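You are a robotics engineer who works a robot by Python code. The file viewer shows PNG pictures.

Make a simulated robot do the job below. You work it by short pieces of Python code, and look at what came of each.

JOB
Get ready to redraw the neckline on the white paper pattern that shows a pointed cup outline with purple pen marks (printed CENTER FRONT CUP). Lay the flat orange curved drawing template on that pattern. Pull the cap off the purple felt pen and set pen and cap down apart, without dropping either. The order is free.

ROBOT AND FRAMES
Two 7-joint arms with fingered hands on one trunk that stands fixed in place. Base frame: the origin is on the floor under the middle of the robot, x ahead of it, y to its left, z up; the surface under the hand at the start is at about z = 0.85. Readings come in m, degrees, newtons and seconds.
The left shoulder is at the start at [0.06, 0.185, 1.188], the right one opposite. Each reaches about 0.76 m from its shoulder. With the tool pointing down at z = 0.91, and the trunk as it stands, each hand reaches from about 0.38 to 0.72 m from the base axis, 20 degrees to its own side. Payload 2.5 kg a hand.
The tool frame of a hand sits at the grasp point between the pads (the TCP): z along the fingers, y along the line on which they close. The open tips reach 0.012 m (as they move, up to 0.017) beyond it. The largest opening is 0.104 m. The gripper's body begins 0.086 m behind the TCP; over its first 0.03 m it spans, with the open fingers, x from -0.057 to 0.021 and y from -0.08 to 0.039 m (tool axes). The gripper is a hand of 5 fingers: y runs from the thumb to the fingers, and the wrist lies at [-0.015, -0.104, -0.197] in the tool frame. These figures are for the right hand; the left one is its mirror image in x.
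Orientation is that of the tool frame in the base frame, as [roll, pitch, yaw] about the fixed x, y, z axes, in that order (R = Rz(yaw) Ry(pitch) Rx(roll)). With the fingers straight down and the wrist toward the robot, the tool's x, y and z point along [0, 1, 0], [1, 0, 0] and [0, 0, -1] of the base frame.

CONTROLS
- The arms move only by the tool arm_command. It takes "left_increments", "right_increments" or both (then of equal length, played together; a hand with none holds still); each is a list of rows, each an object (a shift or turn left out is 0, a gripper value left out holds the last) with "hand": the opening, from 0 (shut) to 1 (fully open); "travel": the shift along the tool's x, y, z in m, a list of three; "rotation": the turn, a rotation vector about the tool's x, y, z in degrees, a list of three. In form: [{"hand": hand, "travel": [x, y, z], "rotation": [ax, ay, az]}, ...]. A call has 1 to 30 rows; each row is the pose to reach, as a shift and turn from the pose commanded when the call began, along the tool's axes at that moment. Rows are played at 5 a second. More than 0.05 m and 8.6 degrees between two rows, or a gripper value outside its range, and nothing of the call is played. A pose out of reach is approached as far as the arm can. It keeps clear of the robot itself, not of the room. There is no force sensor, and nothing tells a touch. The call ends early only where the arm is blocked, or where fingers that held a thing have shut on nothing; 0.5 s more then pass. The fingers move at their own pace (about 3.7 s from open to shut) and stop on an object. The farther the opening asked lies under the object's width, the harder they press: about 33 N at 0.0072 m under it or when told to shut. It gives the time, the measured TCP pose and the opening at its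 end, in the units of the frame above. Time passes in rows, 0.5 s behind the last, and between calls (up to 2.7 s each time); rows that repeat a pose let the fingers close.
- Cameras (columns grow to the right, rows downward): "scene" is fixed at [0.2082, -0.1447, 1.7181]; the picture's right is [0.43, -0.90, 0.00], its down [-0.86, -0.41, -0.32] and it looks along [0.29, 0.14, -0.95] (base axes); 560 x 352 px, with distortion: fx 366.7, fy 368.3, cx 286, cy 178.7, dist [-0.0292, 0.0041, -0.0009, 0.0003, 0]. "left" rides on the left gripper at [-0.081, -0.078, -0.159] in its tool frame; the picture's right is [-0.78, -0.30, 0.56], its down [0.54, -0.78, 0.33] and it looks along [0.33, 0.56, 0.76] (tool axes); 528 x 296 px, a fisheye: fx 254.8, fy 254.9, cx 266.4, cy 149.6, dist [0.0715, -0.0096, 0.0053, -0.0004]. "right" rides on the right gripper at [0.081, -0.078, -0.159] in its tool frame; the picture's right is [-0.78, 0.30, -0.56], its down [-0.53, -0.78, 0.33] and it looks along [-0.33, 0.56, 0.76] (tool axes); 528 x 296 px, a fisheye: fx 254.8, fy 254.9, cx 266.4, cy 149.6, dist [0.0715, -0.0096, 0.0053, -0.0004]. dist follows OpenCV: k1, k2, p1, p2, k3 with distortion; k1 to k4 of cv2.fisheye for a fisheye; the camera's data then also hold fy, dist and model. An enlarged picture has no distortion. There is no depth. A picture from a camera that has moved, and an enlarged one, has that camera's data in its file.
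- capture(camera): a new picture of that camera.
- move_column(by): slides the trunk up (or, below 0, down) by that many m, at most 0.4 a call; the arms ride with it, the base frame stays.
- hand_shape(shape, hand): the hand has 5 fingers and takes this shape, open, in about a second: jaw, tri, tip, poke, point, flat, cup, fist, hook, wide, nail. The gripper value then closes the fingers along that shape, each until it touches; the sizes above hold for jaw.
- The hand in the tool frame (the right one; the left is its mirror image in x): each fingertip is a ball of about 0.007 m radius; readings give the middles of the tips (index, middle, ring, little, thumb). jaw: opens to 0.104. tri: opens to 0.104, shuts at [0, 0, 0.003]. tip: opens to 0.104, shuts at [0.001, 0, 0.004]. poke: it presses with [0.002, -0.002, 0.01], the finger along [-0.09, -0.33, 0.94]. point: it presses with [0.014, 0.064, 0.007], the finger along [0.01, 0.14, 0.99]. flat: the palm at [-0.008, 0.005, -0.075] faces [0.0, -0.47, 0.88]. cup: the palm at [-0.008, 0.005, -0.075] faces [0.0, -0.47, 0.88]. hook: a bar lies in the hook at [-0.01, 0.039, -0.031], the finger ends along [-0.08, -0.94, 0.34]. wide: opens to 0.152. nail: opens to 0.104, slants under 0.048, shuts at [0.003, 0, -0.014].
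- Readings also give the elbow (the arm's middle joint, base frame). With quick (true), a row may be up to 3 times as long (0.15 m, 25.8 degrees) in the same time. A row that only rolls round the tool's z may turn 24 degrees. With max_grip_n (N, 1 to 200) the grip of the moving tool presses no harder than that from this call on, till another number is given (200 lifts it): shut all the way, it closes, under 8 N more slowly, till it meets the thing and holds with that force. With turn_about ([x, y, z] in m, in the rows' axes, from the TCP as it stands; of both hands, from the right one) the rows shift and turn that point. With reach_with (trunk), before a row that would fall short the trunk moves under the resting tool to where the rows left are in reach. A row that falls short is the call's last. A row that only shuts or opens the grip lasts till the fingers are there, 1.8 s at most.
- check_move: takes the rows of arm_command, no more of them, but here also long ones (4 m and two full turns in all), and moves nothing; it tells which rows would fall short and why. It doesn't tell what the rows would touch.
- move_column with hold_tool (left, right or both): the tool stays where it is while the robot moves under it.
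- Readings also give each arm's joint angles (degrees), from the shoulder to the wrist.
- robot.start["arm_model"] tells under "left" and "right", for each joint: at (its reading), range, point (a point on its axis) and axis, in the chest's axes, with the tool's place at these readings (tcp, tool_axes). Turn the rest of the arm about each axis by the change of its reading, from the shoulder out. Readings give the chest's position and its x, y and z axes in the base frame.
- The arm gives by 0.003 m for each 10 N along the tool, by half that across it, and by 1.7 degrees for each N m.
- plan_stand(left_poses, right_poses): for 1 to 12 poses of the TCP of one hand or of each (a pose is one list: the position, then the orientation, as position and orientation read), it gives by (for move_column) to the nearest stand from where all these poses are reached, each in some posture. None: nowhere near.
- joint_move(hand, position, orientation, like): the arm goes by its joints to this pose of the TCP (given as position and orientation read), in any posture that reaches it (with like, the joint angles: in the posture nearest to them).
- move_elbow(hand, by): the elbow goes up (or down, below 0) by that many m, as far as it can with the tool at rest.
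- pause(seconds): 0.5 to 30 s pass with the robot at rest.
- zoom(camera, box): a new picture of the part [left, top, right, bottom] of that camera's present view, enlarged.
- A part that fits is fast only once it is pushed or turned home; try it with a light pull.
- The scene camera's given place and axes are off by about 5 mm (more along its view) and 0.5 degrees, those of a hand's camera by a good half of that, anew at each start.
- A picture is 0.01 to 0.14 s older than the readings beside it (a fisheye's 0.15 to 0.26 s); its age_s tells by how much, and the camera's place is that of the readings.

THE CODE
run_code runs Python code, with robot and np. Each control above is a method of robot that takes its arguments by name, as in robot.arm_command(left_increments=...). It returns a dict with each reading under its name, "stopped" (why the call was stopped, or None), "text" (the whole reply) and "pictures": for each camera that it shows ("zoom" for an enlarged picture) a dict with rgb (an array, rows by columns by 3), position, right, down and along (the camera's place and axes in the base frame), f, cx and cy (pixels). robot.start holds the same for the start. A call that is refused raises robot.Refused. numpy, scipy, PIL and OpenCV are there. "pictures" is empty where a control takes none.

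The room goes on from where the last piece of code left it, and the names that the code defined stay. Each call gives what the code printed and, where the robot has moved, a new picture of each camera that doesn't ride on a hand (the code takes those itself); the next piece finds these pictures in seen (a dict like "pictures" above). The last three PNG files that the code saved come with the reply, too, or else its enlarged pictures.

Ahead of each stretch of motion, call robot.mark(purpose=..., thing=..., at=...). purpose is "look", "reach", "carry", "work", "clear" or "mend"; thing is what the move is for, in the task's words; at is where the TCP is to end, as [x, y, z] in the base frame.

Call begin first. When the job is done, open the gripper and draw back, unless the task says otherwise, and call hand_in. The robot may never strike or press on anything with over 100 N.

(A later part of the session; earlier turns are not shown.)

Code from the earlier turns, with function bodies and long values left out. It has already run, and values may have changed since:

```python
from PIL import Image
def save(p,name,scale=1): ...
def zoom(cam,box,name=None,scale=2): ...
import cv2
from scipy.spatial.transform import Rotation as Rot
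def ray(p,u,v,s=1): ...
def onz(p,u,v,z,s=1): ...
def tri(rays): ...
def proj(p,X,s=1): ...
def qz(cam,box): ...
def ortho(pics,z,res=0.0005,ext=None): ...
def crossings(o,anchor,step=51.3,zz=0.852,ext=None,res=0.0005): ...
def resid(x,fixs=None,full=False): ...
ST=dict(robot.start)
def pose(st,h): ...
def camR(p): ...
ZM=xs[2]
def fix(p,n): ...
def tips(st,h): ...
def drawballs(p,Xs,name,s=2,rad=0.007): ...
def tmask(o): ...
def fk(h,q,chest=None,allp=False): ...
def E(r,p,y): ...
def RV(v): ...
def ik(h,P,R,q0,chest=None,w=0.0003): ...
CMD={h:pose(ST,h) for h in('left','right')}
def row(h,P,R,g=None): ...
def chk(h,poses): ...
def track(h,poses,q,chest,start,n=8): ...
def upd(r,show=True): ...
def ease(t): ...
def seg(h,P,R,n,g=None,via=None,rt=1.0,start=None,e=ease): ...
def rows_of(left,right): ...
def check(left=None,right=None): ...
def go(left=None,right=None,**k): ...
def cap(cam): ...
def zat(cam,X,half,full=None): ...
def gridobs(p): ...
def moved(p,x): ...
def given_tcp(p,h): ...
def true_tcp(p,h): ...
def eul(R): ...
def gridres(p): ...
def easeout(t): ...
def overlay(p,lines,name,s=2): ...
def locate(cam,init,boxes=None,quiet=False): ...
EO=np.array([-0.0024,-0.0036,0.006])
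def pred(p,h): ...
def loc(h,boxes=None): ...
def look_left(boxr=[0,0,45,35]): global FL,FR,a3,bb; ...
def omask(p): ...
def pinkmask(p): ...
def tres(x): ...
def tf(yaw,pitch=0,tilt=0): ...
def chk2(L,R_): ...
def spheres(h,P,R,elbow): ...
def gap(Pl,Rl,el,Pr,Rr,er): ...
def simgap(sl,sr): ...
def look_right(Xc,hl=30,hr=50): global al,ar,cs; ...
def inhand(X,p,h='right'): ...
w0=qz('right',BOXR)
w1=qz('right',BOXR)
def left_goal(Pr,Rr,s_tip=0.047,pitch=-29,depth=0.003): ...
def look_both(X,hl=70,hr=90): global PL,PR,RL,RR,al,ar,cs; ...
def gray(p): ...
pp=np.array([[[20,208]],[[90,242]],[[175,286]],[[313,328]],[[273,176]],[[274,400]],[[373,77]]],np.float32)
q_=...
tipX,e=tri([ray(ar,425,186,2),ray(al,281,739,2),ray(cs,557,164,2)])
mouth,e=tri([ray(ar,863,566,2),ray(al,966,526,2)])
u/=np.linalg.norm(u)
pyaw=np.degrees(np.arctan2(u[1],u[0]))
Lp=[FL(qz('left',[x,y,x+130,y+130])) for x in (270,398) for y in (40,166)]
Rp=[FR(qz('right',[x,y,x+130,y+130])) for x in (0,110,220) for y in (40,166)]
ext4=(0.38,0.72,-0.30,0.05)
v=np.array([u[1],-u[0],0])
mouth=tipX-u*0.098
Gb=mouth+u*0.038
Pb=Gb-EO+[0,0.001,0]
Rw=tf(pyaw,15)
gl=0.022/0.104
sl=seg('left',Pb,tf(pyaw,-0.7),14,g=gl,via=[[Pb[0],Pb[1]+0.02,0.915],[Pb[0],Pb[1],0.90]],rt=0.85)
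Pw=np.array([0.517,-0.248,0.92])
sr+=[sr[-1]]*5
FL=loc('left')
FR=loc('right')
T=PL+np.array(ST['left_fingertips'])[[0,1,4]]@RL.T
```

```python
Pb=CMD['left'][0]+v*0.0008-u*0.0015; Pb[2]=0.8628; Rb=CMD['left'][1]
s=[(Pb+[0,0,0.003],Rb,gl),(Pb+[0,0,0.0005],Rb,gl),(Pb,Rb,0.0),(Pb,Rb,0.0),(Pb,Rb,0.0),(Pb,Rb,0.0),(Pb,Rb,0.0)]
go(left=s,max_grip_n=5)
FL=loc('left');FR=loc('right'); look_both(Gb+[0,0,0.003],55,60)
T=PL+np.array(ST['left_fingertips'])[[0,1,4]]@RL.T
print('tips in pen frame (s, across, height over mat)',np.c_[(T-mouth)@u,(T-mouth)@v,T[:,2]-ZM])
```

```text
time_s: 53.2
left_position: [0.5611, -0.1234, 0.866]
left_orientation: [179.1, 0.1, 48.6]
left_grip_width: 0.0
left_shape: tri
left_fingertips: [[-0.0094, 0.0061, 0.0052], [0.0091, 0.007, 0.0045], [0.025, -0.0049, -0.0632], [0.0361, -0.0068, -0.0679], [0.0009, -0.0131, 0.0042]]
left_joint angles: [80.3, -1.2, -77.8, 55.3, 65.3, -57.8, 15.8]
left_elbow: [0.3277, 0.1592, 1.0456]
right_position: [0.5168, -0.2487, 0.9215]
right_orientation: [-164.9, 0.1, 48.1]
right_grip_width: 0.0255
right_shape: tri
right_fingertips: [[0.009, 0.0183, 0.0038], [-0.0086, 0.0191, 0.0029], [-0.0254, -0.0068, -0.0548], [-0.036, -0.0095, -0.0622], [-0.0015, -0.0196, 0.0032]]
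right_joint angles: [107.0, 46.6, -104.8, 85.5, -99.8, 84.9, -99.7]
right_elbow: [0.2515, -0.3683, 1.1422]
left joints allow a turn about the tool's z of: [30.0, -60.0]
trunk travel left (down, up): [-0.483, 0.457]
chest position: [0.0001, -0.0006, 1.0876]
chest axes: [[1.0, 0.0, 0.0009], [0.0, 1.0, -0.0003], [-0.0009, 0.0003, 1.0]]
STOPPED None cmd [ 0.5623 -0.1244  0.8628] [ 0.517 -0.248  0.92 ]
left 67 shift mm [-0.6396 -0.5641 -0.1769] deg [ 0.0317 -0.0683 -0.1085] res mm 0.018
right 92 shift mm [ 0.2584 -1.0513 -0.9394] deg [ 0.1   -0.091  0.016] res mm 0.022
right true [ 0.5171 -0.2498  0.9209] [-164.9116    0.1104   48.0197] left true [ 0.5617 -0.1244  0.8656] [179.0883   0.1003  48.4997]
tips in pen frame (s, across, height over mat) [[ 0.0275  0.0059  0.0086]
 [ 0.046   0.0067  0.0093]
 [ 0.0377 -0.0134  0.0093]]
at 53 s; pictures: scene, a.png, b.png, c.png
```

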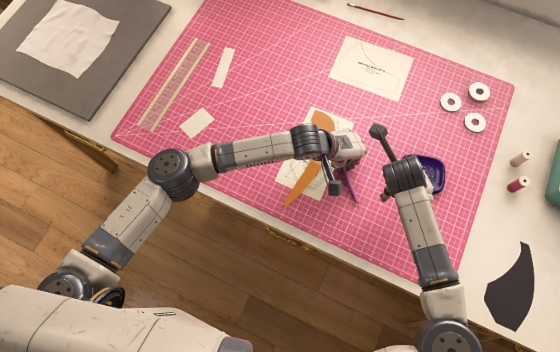

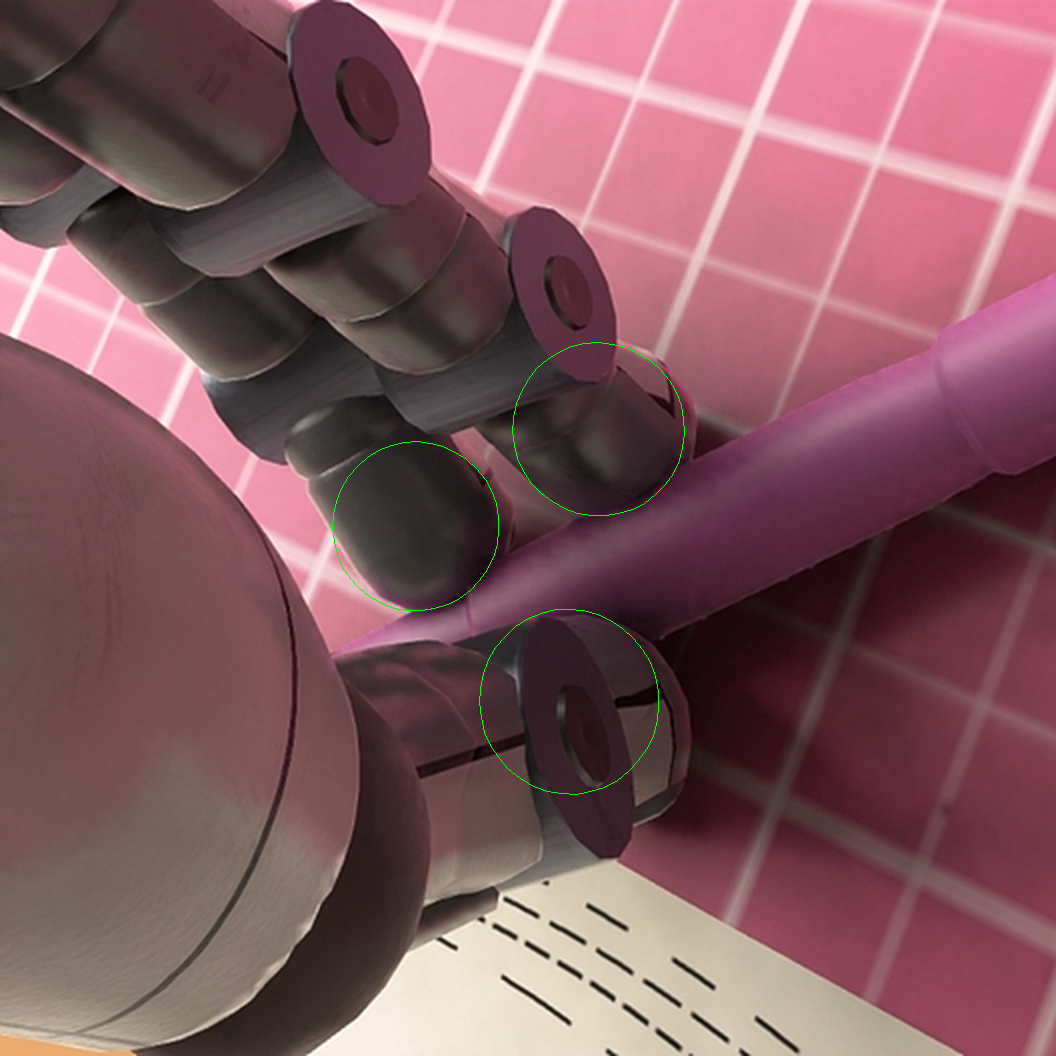

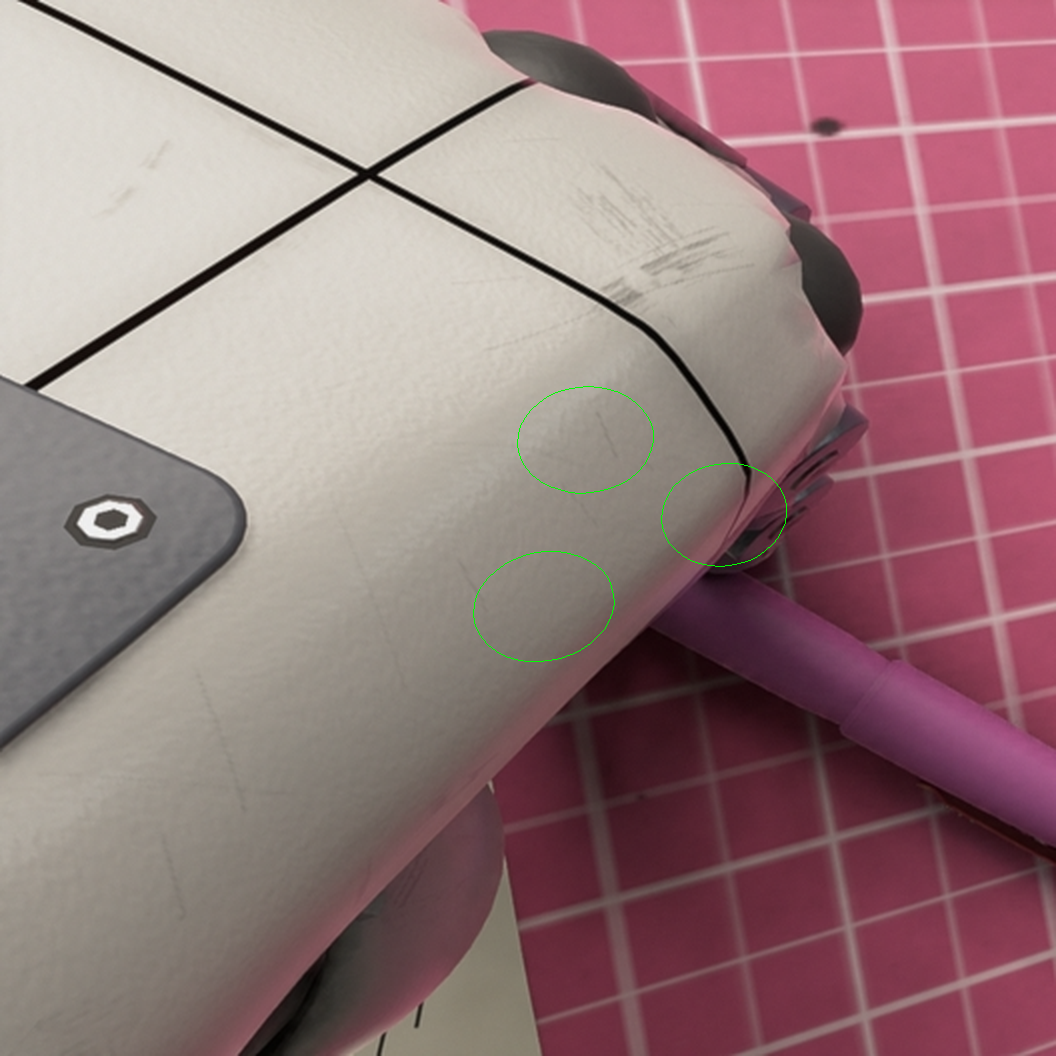

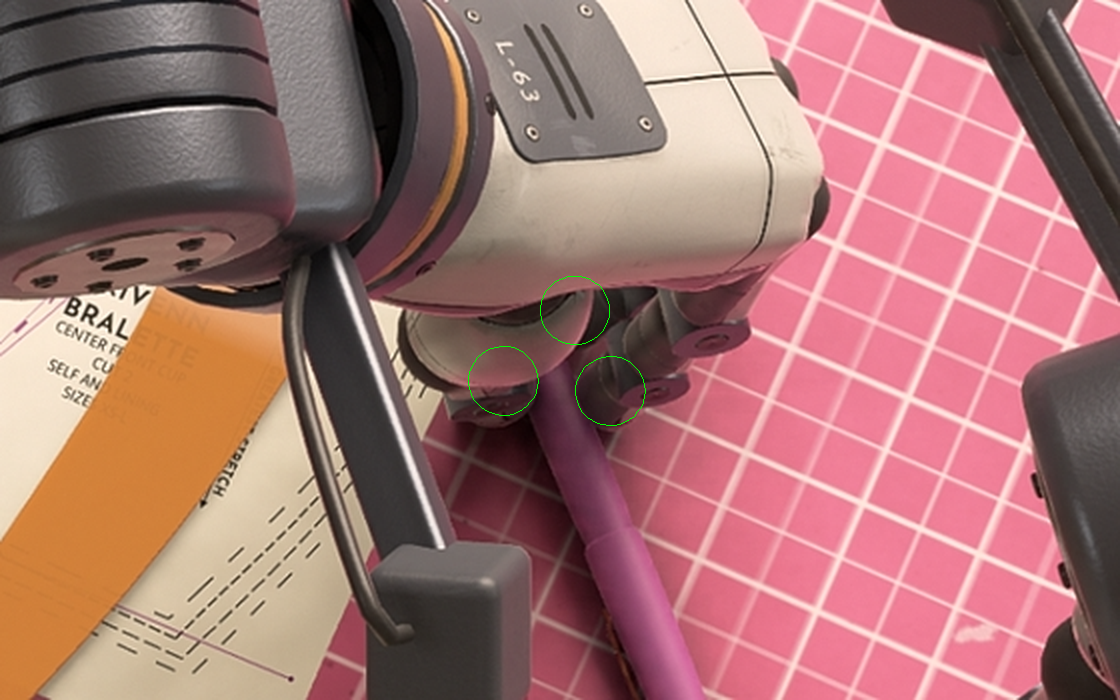

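```python
axL=np.array([0,-0.0033,0.008]); A0=Pb+Rb@axL
s=[]
n=12
for i in range(1,n+1):
    t=i/n; R_=tf(pyaw,-0.7-21.3*ease(np.clip((t-0.2)/0.8,0,1))); A_=A0+[0,0,0.0148*(1-(1-t)**1.8)]
    s.append((A_-R_@axL,R_,0.0))
robot.mark(purpose='carry',thing='purple felt pen',at=s[-1][0].tolist())
if check(left=s): go(left=s)
FL=loc('left');FR=loc('right'); look_both(mouth+[0,0,0.011]-u*0.005,95,70)
```

```text
every row is in reach
left fingertips at the last pose, as now bent (base frame): [[0.559, -0.134, 0.875], [0.571, -0.121, 0.876], [0.554, -0.084, 0.933], [0.559, -0.074, 0.938], [0.551, -0.114, 0.868]]
time_s: 55.9
left_position: [0.5585, -0.1227, 0.8782]
left_orientation: [158.1, 0.3, 48.4]
left_grip_width: 0.0
left_shape: tri
left_fingertips: [[-0.0094, 0.0061, 0.0052], [0.0089, 0.0064, 0.0031], [0.0249, -0.0058, -0.0643], [0.0364, -0.006, -0.0688], [0.0008, -0.0135, 0.0038]]
left_joint angles: [70.9, 13.5, -76.7, 81.2, 40.7, -42.4, 35.3]
left_elbow: [0.3157, 0.2281, 1.0027]
right_position: [0.5173, -0.2488, 0.9211]
right_orientation: [-164.8, 0.2, 48.1]
right_grip_width: 0.0255
right_shape: tri
right_fingertips: [[0.009, 0.0183, 0.0038], [-0.0086, 0.0191, 0.0029], [-0.0254, -0.0068, -0.0548], [-0.036, -0.0095, -0.0622], [-0.0015, -0.0196, 0.0032]]
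right_joint angles: [107.0, 46.6, -104.8, 85.5, -99.8, 84.9, -99.7]
right_elbow: [0.2515, -0.3683, 1.1422]
left joints allow a turn about the tool's z of: [20.0, -90.0]
trunk travel left (down, up): [-0.483, 0.457]
chest position: [0.001, 0.0002, 1.0871]
chest axes: [[1.0, 0.0, 0.0], [0.0, 1.0, -0.0001], [0.0, 0.0001, 1.0]]
STOPPED None cmd [ 0.5599 -0.1223  0.8782] [ 0.517 -0.248  0.92 ]
left 82 shift mm [-0.6118 -1.2582  0.5888] deg [ 0.7279  0.1412 -0.0244] res mm 0.029
right 90 shift mm [ 1.3586 -1.3702 -0.577 ] deg [-0.0693 -0.0177 -0.0086] res mm 0.019
right true [ 0.5177 -0.25    0.9205] [-164.8499    0.1259   48.0151] left true [ 0.5595 -0.1224  0.8768] [158.7395  -0.0413  48.4278]
at 56 s; pictures: scene, a.png, b.png, c.png
```

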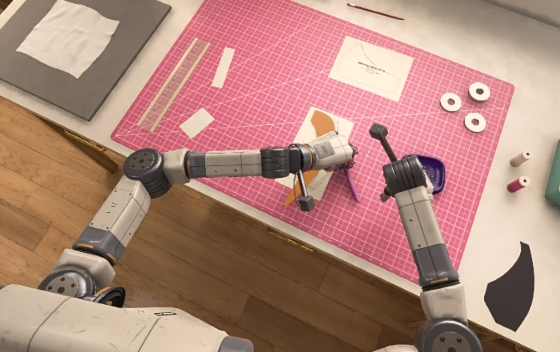

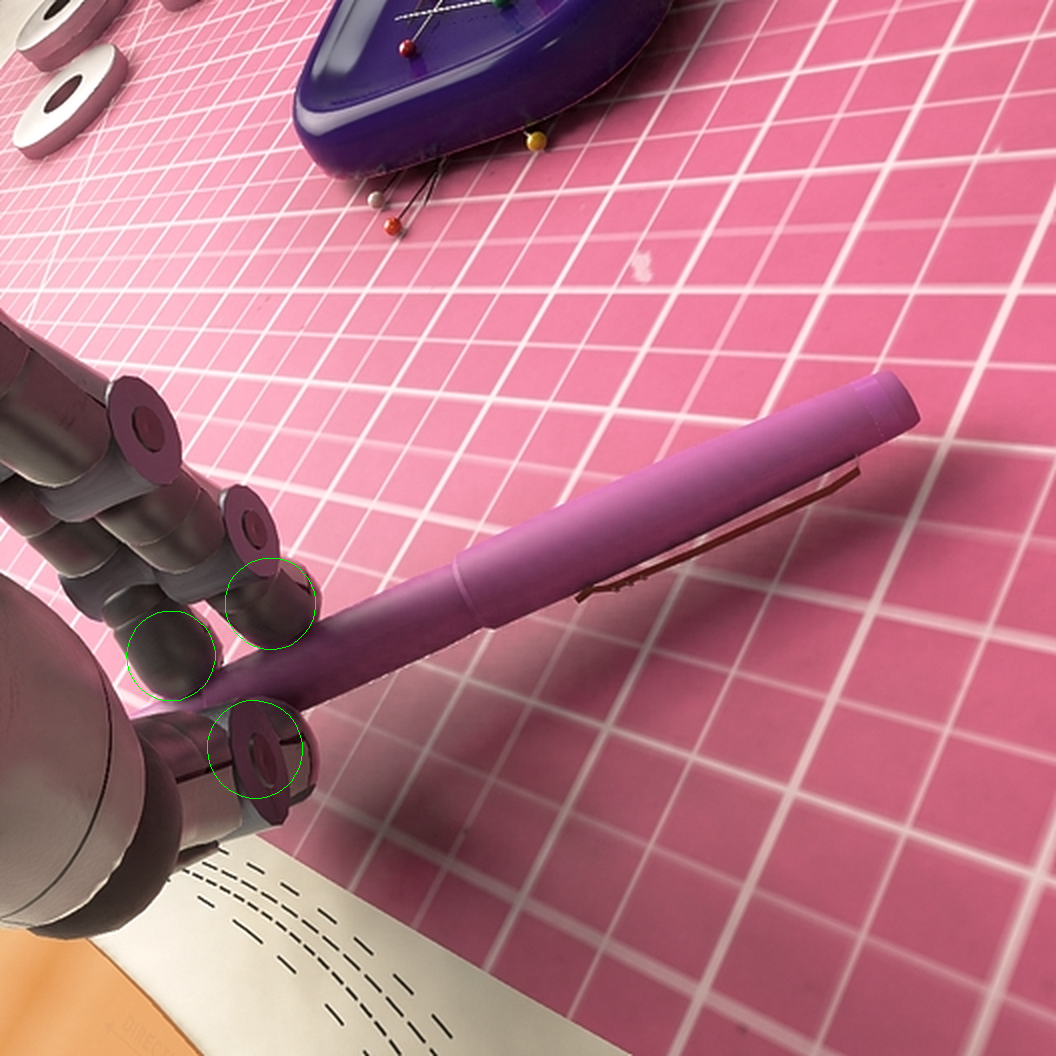

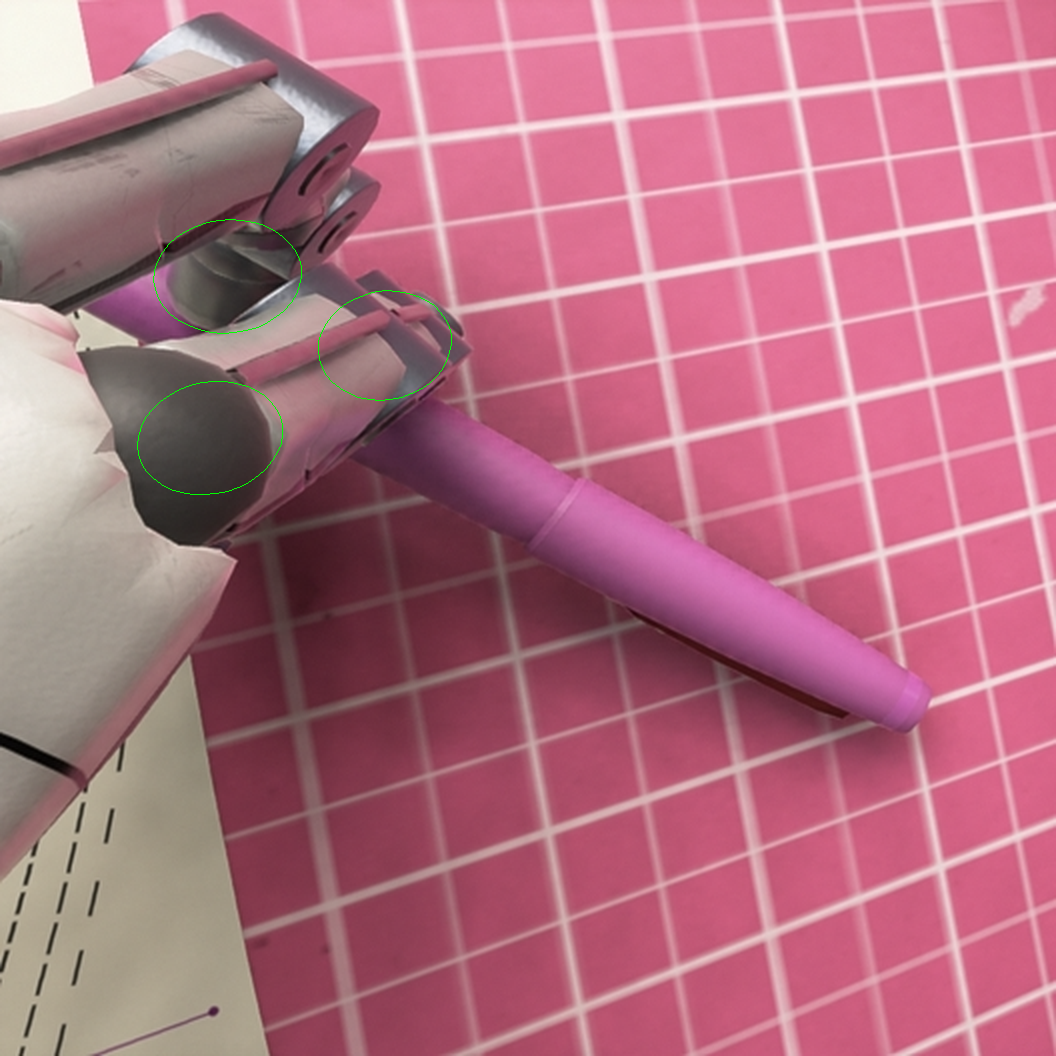

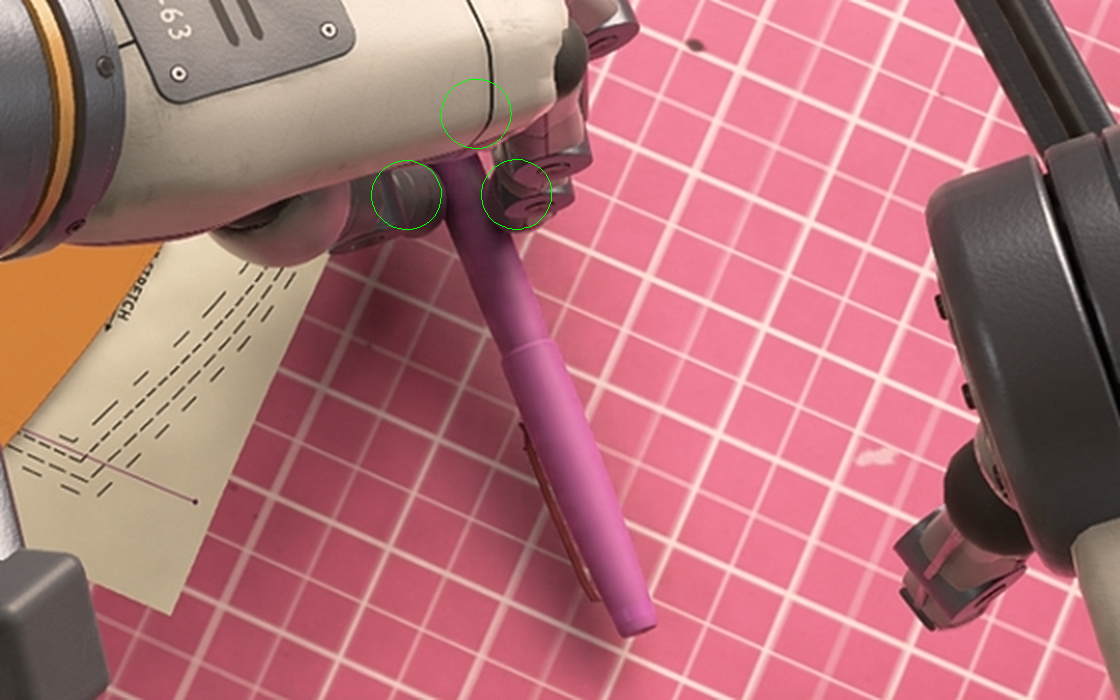

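```python
def t3(a,b,c=None):
    r=[ray(al,*a,2),ray(ar,*b,2)]+([ray(cs,*c,2)] if c else []); X,e=tri(r); print(X,e); return X
M=t3((472,596),(557,513),(527,347)); En=t3((903,397),(921,713),(640,632)); Ce=t3((858,471),(846,716),(596,600)); Ct=t3((577,599),(628,612),(521,425))
u2=(M-En)/np.linalg.norm(M-En); print(u2,np.linalg.norm(M-En),np.degrees(np.arctan2(u2[1],u2[0])))
v2=np.array([u2[1],-u2[0],0]); v2/=np.linalg.norm(v2); w2=np.cross(v2,u2)
for C_ in (Ce,Ct): d=C_-M; print(d@u2,d@v2,d@w2,np.degrees(np.arctan2(-d@v2,d@w2)))
print('mouth in left',inhand(M,al,'left'),'at grip',inhand(M+u2*0.037,al,'left'))
```

```text
[ 0.5302 -0.1523  0.871 ] [0.0006 0.0007 0.0007]
[ 0.4864 -0.1948  0.8675] [0.0007 0.0005 0.0006]
[ 0.4892 -0.1845  0.8654] [0.0007 0.0006 0.0008]
[ 0.5147 -0.1574  0.8696] [0.0016 0.0018 0.001 ]
[0.716  0.6959 0.0561] 0.06110627734527479 44.18541883292735
-0.052082665038782505 -0.005474698812308421 -0.0026150225219536203 115.53175167161815
-0.014814320692980748 -0.007109617294906897 -0.000543365397756889 94.37043776417578
mouth in left [-0.0375 -0.0068  0.01  ] at grip [-0.0007 -0.0035  0.0091]
at 56 s; pictures: none, as the robot has not moved
```

```python
MH=inhand(M,al,'left'); uHl=RL.T@u2
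Rl1=Rot.from_rotvec(-v2*np.radians(3.2)).as_matrix()@CMD['left'][1]; print('pen dir',Rl1@uHl)
Pl1=CMD['left'][0]+[0,0,0.0025]
M1=Pl1+[-0.0005,0,-0.0005]+Rl1@MH; u1=Rl1@uHl; y1=np.degrees(np.arctan2(u1[1],u1[0]))
Rr1=tf(y1,18); Gr=M1-u1*0.025; Prg=Gr-Rr1@np.array([0,-0.001,0.004])+[0,0.0015,0]; print(Gr,Prg)
Ppre=Prg-Rr1[:,2]*0.018
sr=seg('right',Ppre,Rr1,12,g=0.021/0.104,via=[Ppre-u1*0.015-Rr1[:,2]*0.015],e=easeout)
sl=seg('left',Pl1,Rl1,7,g=0.0); sl+=[sl[-1]]*5
simgap(sl,sr); simgap([(Pl1,Rl1)],[(Prg,Rr1)]); ok=check(sl,sr)
```

```text
pen dir [0.7187 0.6953 0.0005]
[ 0.5141 -0.1664  0.8705] [ 0.5156 -0.1664  0.874 ]
1 ('palm', 'thumb') 0.072 [ 71.  14. -77.  81.  41. -42.  35.] [ 106.   45. -105.   87. -100.   85.  -96.] [0.31 0.23 1.  ] 0.0
3 ('palm', 'thumb') 0.049 [ 71.  14. -76.  81.  43. -42.  35.] [ 105.   41. -105.   87.  -99.   86.  -92.] [0.31 0.23 1.  ] 0.0
5 ('palm', 'thumb') 0.033 [ 71.  14. -76.  81.  44. -41.  34.] [ 104.   38. -104.   86.  -99.   86.  -88.] [0.31 0.23 1.01] 0.0
7 ('palm', 'thumb') 0.024 [ 71.  14. -76.  80.  45. -41.  34.] [ 103.   36. -104.   84.  -98.   85.  -87.] [0.31 0.23 1.01] 0.0
9 ('palm', 'thumb') 0.021 [ 71.  14. -76.  80.  45. -41.  34.] [ 103.   36. -104.   83.  -98.   85.  -86.] [0.31 0.23 1.01] 0.0
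11 ('palm', 'thumb') 0.021 [ 71.  14. -76.  80.  45. -41.  34.] [ 103.   35. -104.   83.  -98.   85.  -86.] [0.31 0.23 1.01] 0.0
0 ('palm', 'thumb') 0.021 [ 71.  14. -76.  80.  45. -41.  34.] [ 101.   35. -105.   85.  -99.   84.  -84.] [0.31 0.23 1.01] 0.0
every row is in reach
left fingertips at the last pose, as now bent (base frame): [[0.559, -0.134, 0.878], [0.571, -0.12, 0.879], [0.557, -0.082, 0.936], [0.563, -0.071, 0.939], [0.552, -0.115, 0.871]]
right fingertips at the last pose, as now bent (base frame): [[0.538, -0.177, 0.882], [0.525, -0.19, 0.883], [0.509, -0.196, 0.946], [0.501, -0.204, 0.953], [0.505, -0.157, 0.895]]
at 56 s; pictures: scene
```

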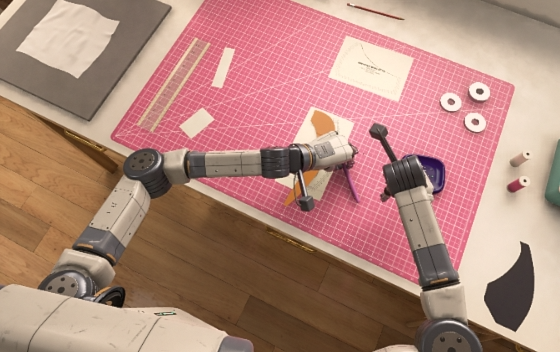

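```python
robot.mark(purpose='reach',thing='cap of the purple felt pen',at=Prg.tolist())
sl=[(p,r,None) for p,r,_ in sl]
go(sl,sr)
FL=loc('left');FR=loc('right')
def look_both(X,hl=70,hr=90):
    global al,ar,cs,PL,RL,PR,RR,TL,TR
    al=FL(zat('left',X,hl)); ar=FR(zat('right',X,hr)); cs=fix(zat('scene',X,46),'scene')
    PR,RR=true_tcp(ar,'right'); PL,RL=true_tcp(al,'left'); print('right true',PR-EO,eul(RR),'left true',PL-EO,eul(RL))
    TL=PL+np.array(ST['left_fingertips'])[[0,1,4]]@RL.T; TR=PR+np.array(ST['right_fingertips'])[[0,1,4]]@RR.T
    for p,f in ((al,'a.png'),(ar,'b.png'),(cs,'c.png')): drawballs(p,np.vstack([TL,TR]),f)
look_both(M1+EO-u1*0.008,90,85)
```

```text
time_s: 58.3
left_position: [0.5584, -0.1219, 0.8803]
left_orientation: [158.2, 3.1, 48.4]
left_grip_width: 0.0
left_shape: tri
left_fingertips: [[-0.0094, 0.0061, 0.0052], [0.0093, 0.0081, 0.0044], [0.0249, -0.0058, -0.0643], [0.0364, -0.006, -0.0688], [0.0008, -0.0135, 0.0038]]
left_joint angles: [70.7, 14.1, -75.9, 80.8, 43.8, -41.4, 34.4]
left_elbow: [0.3133, 0.2335, 1.0057]
right_position: [0.5201, -0.1717, 0.8914]
right_orientation: [-162.1, 0.2, 44.0]
right_grip_width: 0.0211
right_shape: tri
right_fingertips: [[0.0079, 0.018, 0.0038], [-0.0088, 0.0184, 0.004], [-0.0254, -0.0068, -0.0548], [-0.0374, -0.0085, -0.0622], [0.0, -0.0178, 0.0031]]
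right_joint angles: [102.2, 35.3, -103.7, 82.6, -98.4, 85.8, -86.8]
right_elbow: [0.2905, -0.3245, 1.1312]
left joints allow a turn about the tool's z of: [10.0, -80.0]
right joints allow a turn about the tool's z of: [60.0, -70.0]
trunk travel left (down, up): [-0.483, 0.457]
chest position: [0.001, 0.0002, 1.0871]
chest axes: [[1.0, 0.0, 0.0], [0.0, 1.0, 0.0], [0.0, 0.0, 1.0]]
STOPPED None cmd [ 0.5599 -0.1223  0.8807] [ 0.5195 -0.1704  0.8911]
left 81 shift mm [0.0343 0.6799 1.3455] deg [-0.0204 -0.0248 -0.1194] res mm 0.024
right 45 shift mm [ 0.4747 -1.9849 -0.2814] deg [-0.0058  0.0301 -0.0114] res mm 0.018
right true [ 0.5199 -0.1738  0.8915] [-162.0867    0.158    43.9253] left true [ 0.5592 -0.1217  0.8793] [158.155    3.0545  48.4262]
at 58 s; pictures: scene, a.png, b.png, c.png
```

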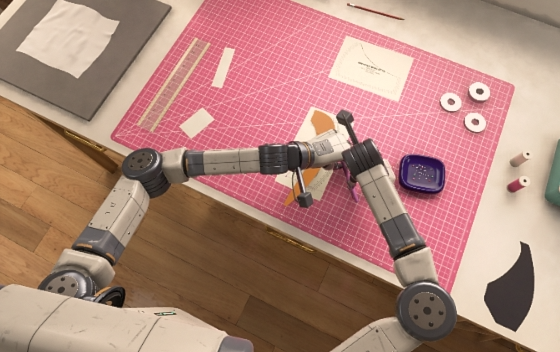

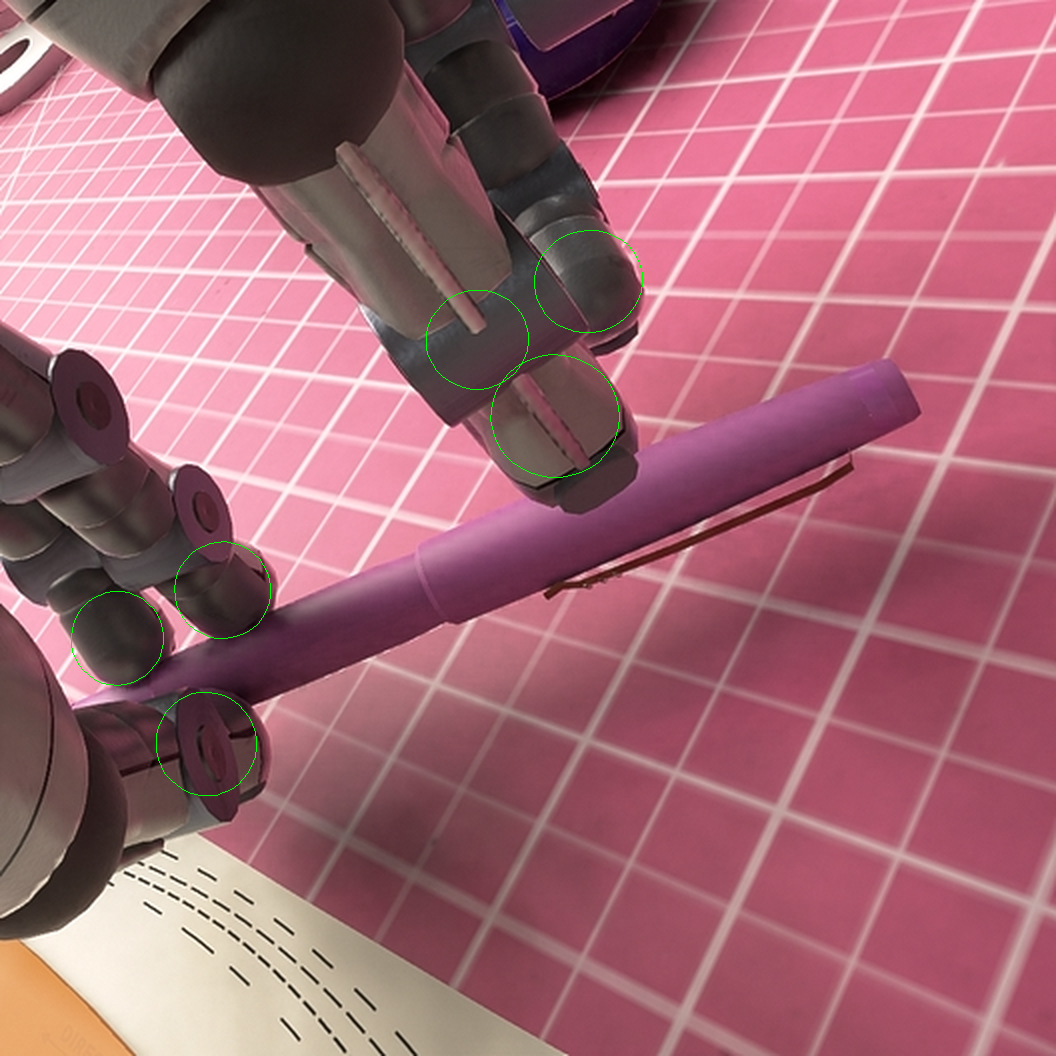

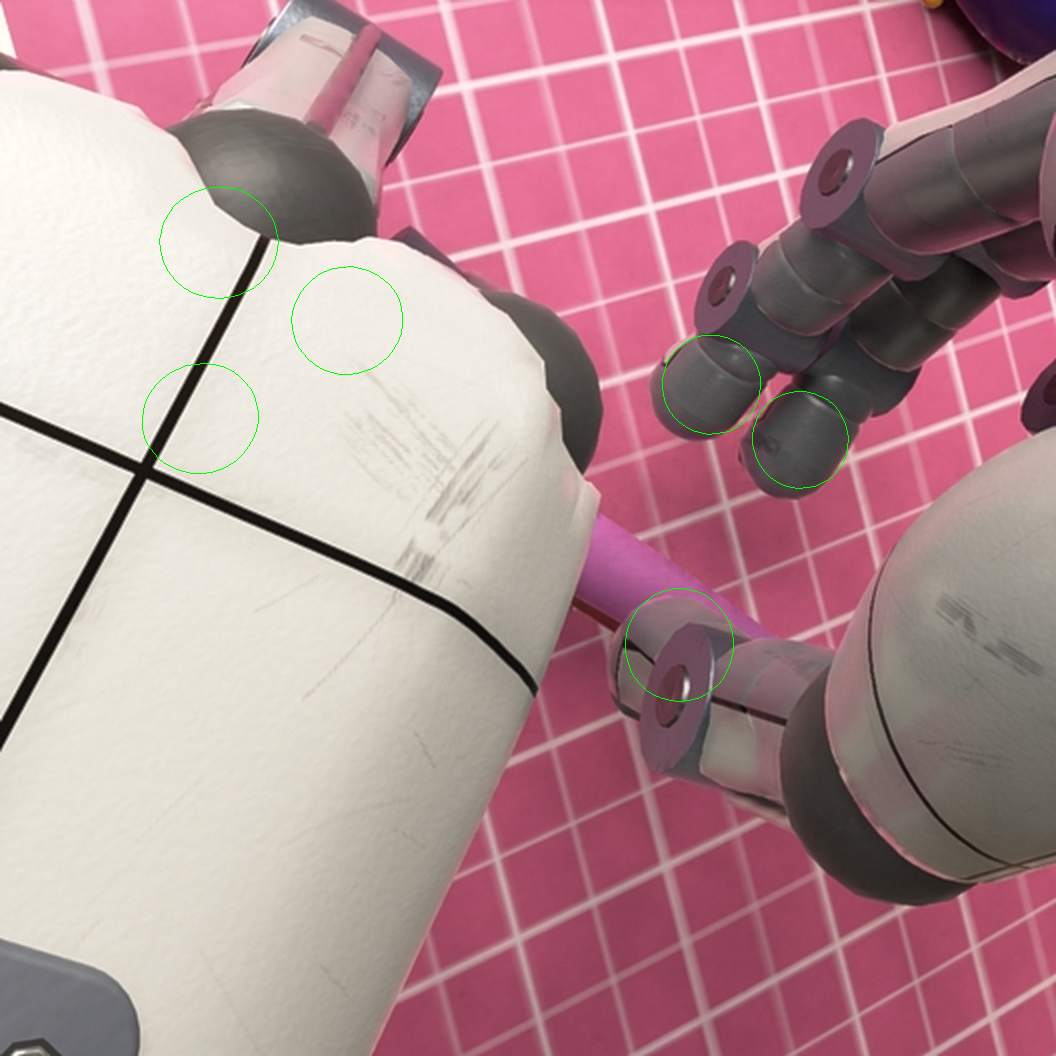

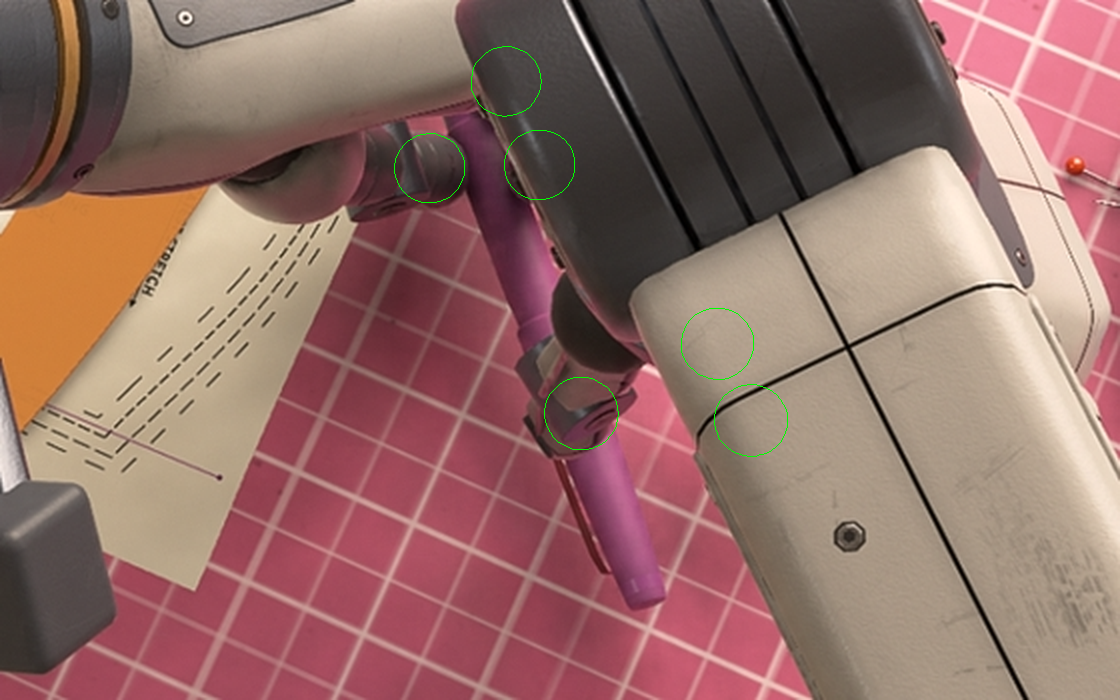

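```python
M,e=tri([ray(al,431,590,2),ray(cs,542,323,2)]); En,e2=tri([ray(al,905,387,2),ray(cs,649,605,2)]); print(M,e,En,e2,np.linalg.norm(M-En))
Mr,Er=inhand(M,ar),inhand(En,ar); print('in right',Mr,Er,'in left',inhand(M,al,'left'),inhand(En,al,'left'))
u2=(M-En)/np.linalg.norm(M-En); print(u2); print(proj(ar,[M-u2*s_ for s_ in (0.02,0.025,0.03,0.04)],2))
Gm=M-u2*0.025
Rt=Rot.from_rotvec(np.cross(RR[:,0],u2)).as_matrix()@RR; Pt=Gm-Rt@np.array([0,-0.0007,0.0042])
dP=Pt-PR; dR=Rt@RR.T; print(dP,Rot.from_matrix(dR).as_rotvec(degrees=True))
print('tip heights',(Pt+np.array(ST['right_fingertips'])[[0,1,4]]@Rt.T)[:,2]-ZM)
```

```text
[ 0.5287 -0.1504  0.8757] [0.0006 0.0006] [ 0.4835 -0.1919  0.8752] [0.0002 0.0002] 0.06133452164684461
in right [ 0.0268 -0.0045  0.0242] [-0.0345 -0.0056  0.0253] in left [-0.0369 -0.0084  0.0091] [-0.0978 -0.0156  0.0103]
[0.7356 0.6774 0.0075]
[[590.6875 556.7457]
 [617.8956 573.185 ]
 [644.6689 589.3616]
 [696.9518 620.9514]]
[-0.0059  0.0086 -0.0182] [ 0.4034 -0.4239 -1.2844]
tip heights [0.0123 0.0118 0.0239]
at 58 s; pictures: none, as the robot has not moved
```

```python
Prg=CMD['right'][0]+dP; Rrg=dR@CMD['right'][1]
go(right=seg('right',Prg,Rrg,7,via=[Prg-Rrg[:,2]*0.012],e=easeout))
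FL=loc('left');FR=loc('right'); look_both(M-u2*0.008,90,60)
print('axis in right',[inhand(M-u2*s_,ar) for s_ in (0.016,0.025,0.034)])
```

```text
time_s: 59.8
left_position: [0.5584, -0.1219, 0.8803]
left_orientation: [158.1, 3.1, 48.4]
left_grip_width: 0.0
left_shape: tri
left_fingertips: [[-0.0094, 0.0061, 0.0052], [0.0079, 0.0083, 0.0046], [0.0249, -0.0058, -0.0643], [0.0364, -0.006, -0.0688], [0.0008, -0.0135, 0.0038]]
left_joint angles: [70.7, 14.1, -75.9, 80.8, 43.8, -41.4, 34.4]
left_elbow: [0.3133, 0.2335, 1.0057]
right_position: [0.5135, -0.1617, 0.8743]
right_orientation: [-161.8, -0.5, 43.0]
right_grip_width: 0.0211
right_shape: tri
right_fingertips: [[0.0079, 0.018, 0.0038], [-0.0088, 0.0184, 0.004], [-0.0254, -0.0068, -0.0548], [-0.0374, -0.0085, -0.0622], [0.0, -0.0178, 0.0031]]
right_joint angles: [100.3, 35.3, -104.2, 85.3, -99.8, 84.2, -82.5]
right_elbow: [0.2887, -0.3237, 1.1245]
right joints allow a turn about the tool's z of: [60.0, -70.0]
trunk travel left (down, up): [-0.483, 0.457]
chest position: [0.001, 0.0002, 1.0871]
chest axes: [[1.0, 0.0, 0.0], [0.0, 1.0, 0.0], [0.0, 0.0, 1.0]]
STOPPED None cmd [ 0.5599 -0.1223  0.8807] [ 0.5136 -0.1618  0.8729]
left 64 shift mm [0.1109 0.5654 1.3605] deg [-0.0244 -0.0021 -0.1379] res mm 0.019
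right 32 shift mm [ 1.7998 -1.7944 -0.2191] deg [ 0.0489 -0.1102 -0.1512] res mm 0.019
right true [ 0.5135 -0.1643  0.874 ] [-161.795    -0.4708   42.9642] left true [ 0.5592 -0.1218  0.8793] [158.1553   3.0732  48.4112]
axis in right [array([0.0087, 0.0005, 0.0046]), array([-0.0003,  0.0004,  0.0046]), array([-0.0092,  0.0004,  0.0046])]
at 60 s; pictures: scene, a.png, b.png, c.png
```

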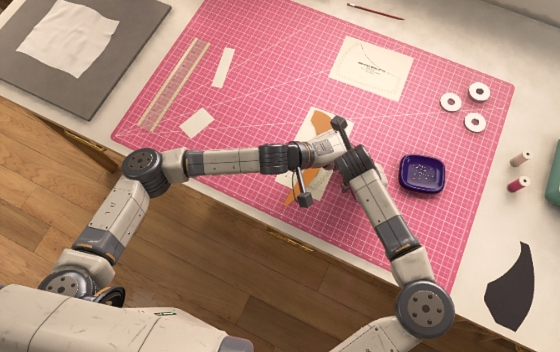

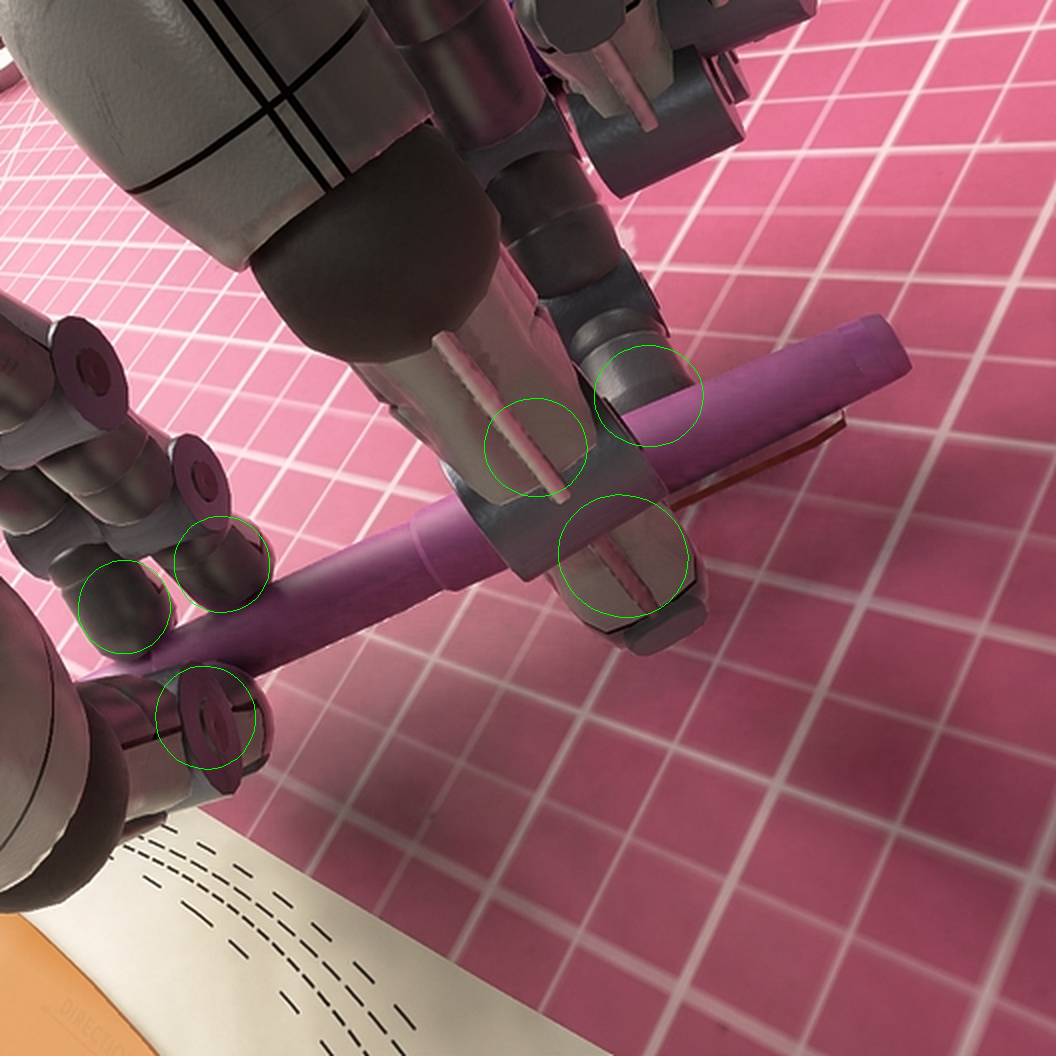

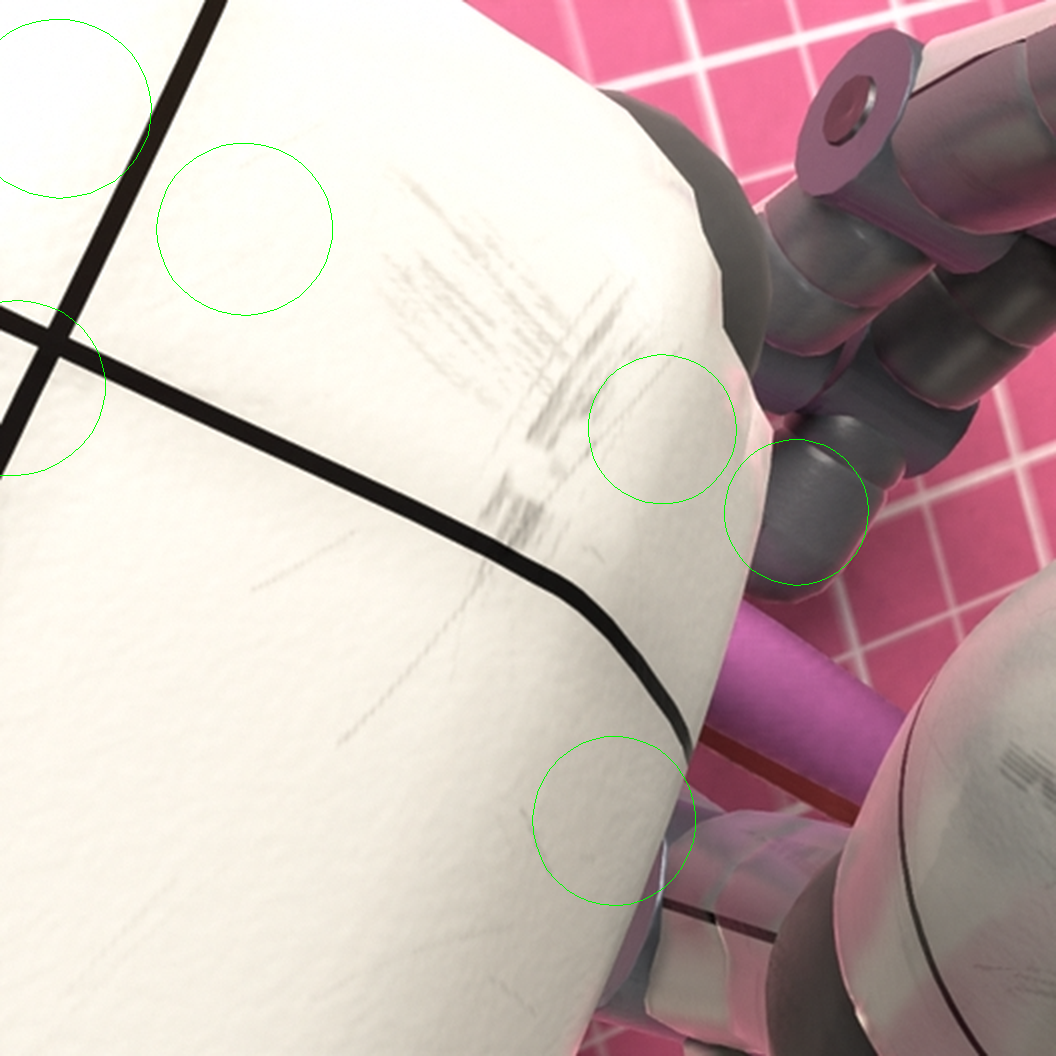

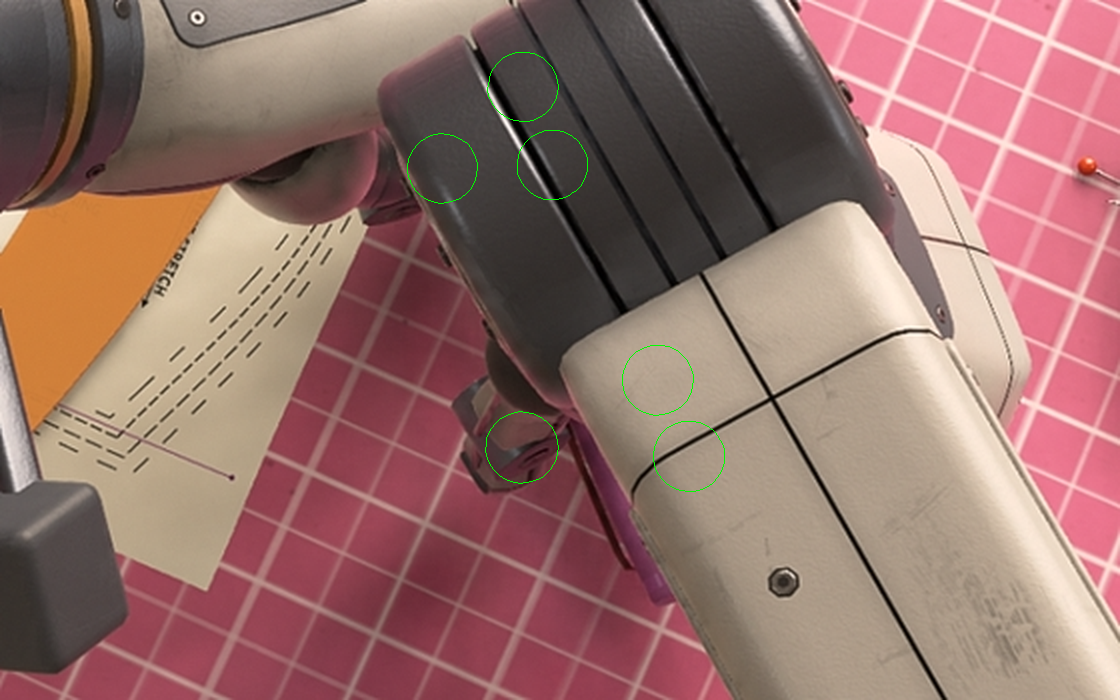

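```python
Prg=Prg+Rrg@np.array([0,0.0012,0.0008])
go(right=[(Prg,Rrg,0.0)]*4,max_grip_n=7)
FL=loc('left');FR=loc('right'); look_both(M-u2*0.008,90,60)
```

```text
time_s: 61.1
left_position: [0.5585, -0.1218, 0.8805]
left_orientation: [158.1, 3.1, 48.4]
left_grip_width: 0.0
left_shape: tri
left_fingertips: [[-0.0094, 0.0061, 0.0052], [0.0078, 0.0067, 0.004], [0.0249, -0.0058, -0.0643], [0.0364, -0.006, -0.0688], [0.0006, -0.0125, 0.004]]
left_joint angles: [70.7, 14.1, -75.9, 80.8, 43.8, -41.3, 34.4]
left_elbow: [0.3133, 0.2335, 1.0057]
right_position: [0.5134, -0.163, 0.872]
right_orientation: [-161.8, -0.5, 42.7]
right_grip_width: 0.0057
right_shape: tri
right_fingertips: [[0.0082, 0.0101, 0.0043], [-0.0091, 0.0086, 0.0048], [-0.0251, -0.0069, -0.0578], [-0.036, -0.0082, -0.065], [0.0001, -0.011, 0.0037]]
right_joint angles: [100.2, 35.3, -104.3, 85.0, -99.8, 84.2, -82.3]
right_elbow: [0.2887, -0.3237, 1.1245]
right joints allow a turn about the tool's z of: [60.0, -70.0]
trunk travel left (down, up): [-0.483, 0.457]
chest position: [0.001, 0.0002, 1.0871]
chest axes: [[1.0, 0.0, 0.0], [0.0, 1.0, 0.0], [0.0, 0.0, 1.0]]
STOPPED None cmd [ 0.5599 -0.1223  0.8807] [ 0.5142 -0.1624  0.8718]
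left 70 shift mm [0.008  0.5838 1.2345] deg [ 0.0004 -0.0038 -0.1441] res mm 0.022
right 29 shift mm [-0.3582 -0.1999 -0.8238] deg [-0.0724 -0.0652 -0.018 ] res mm 0.014
right true [ 0.5138 -0.1646  0.8721] [-161.832    -0.4458   42.5248] left true [ 0.5592 -0.1217  0.8794] [158.1459   3.0599  48.3926]
at 61 s; pictures: scene, a.png, b.png, c.png
```

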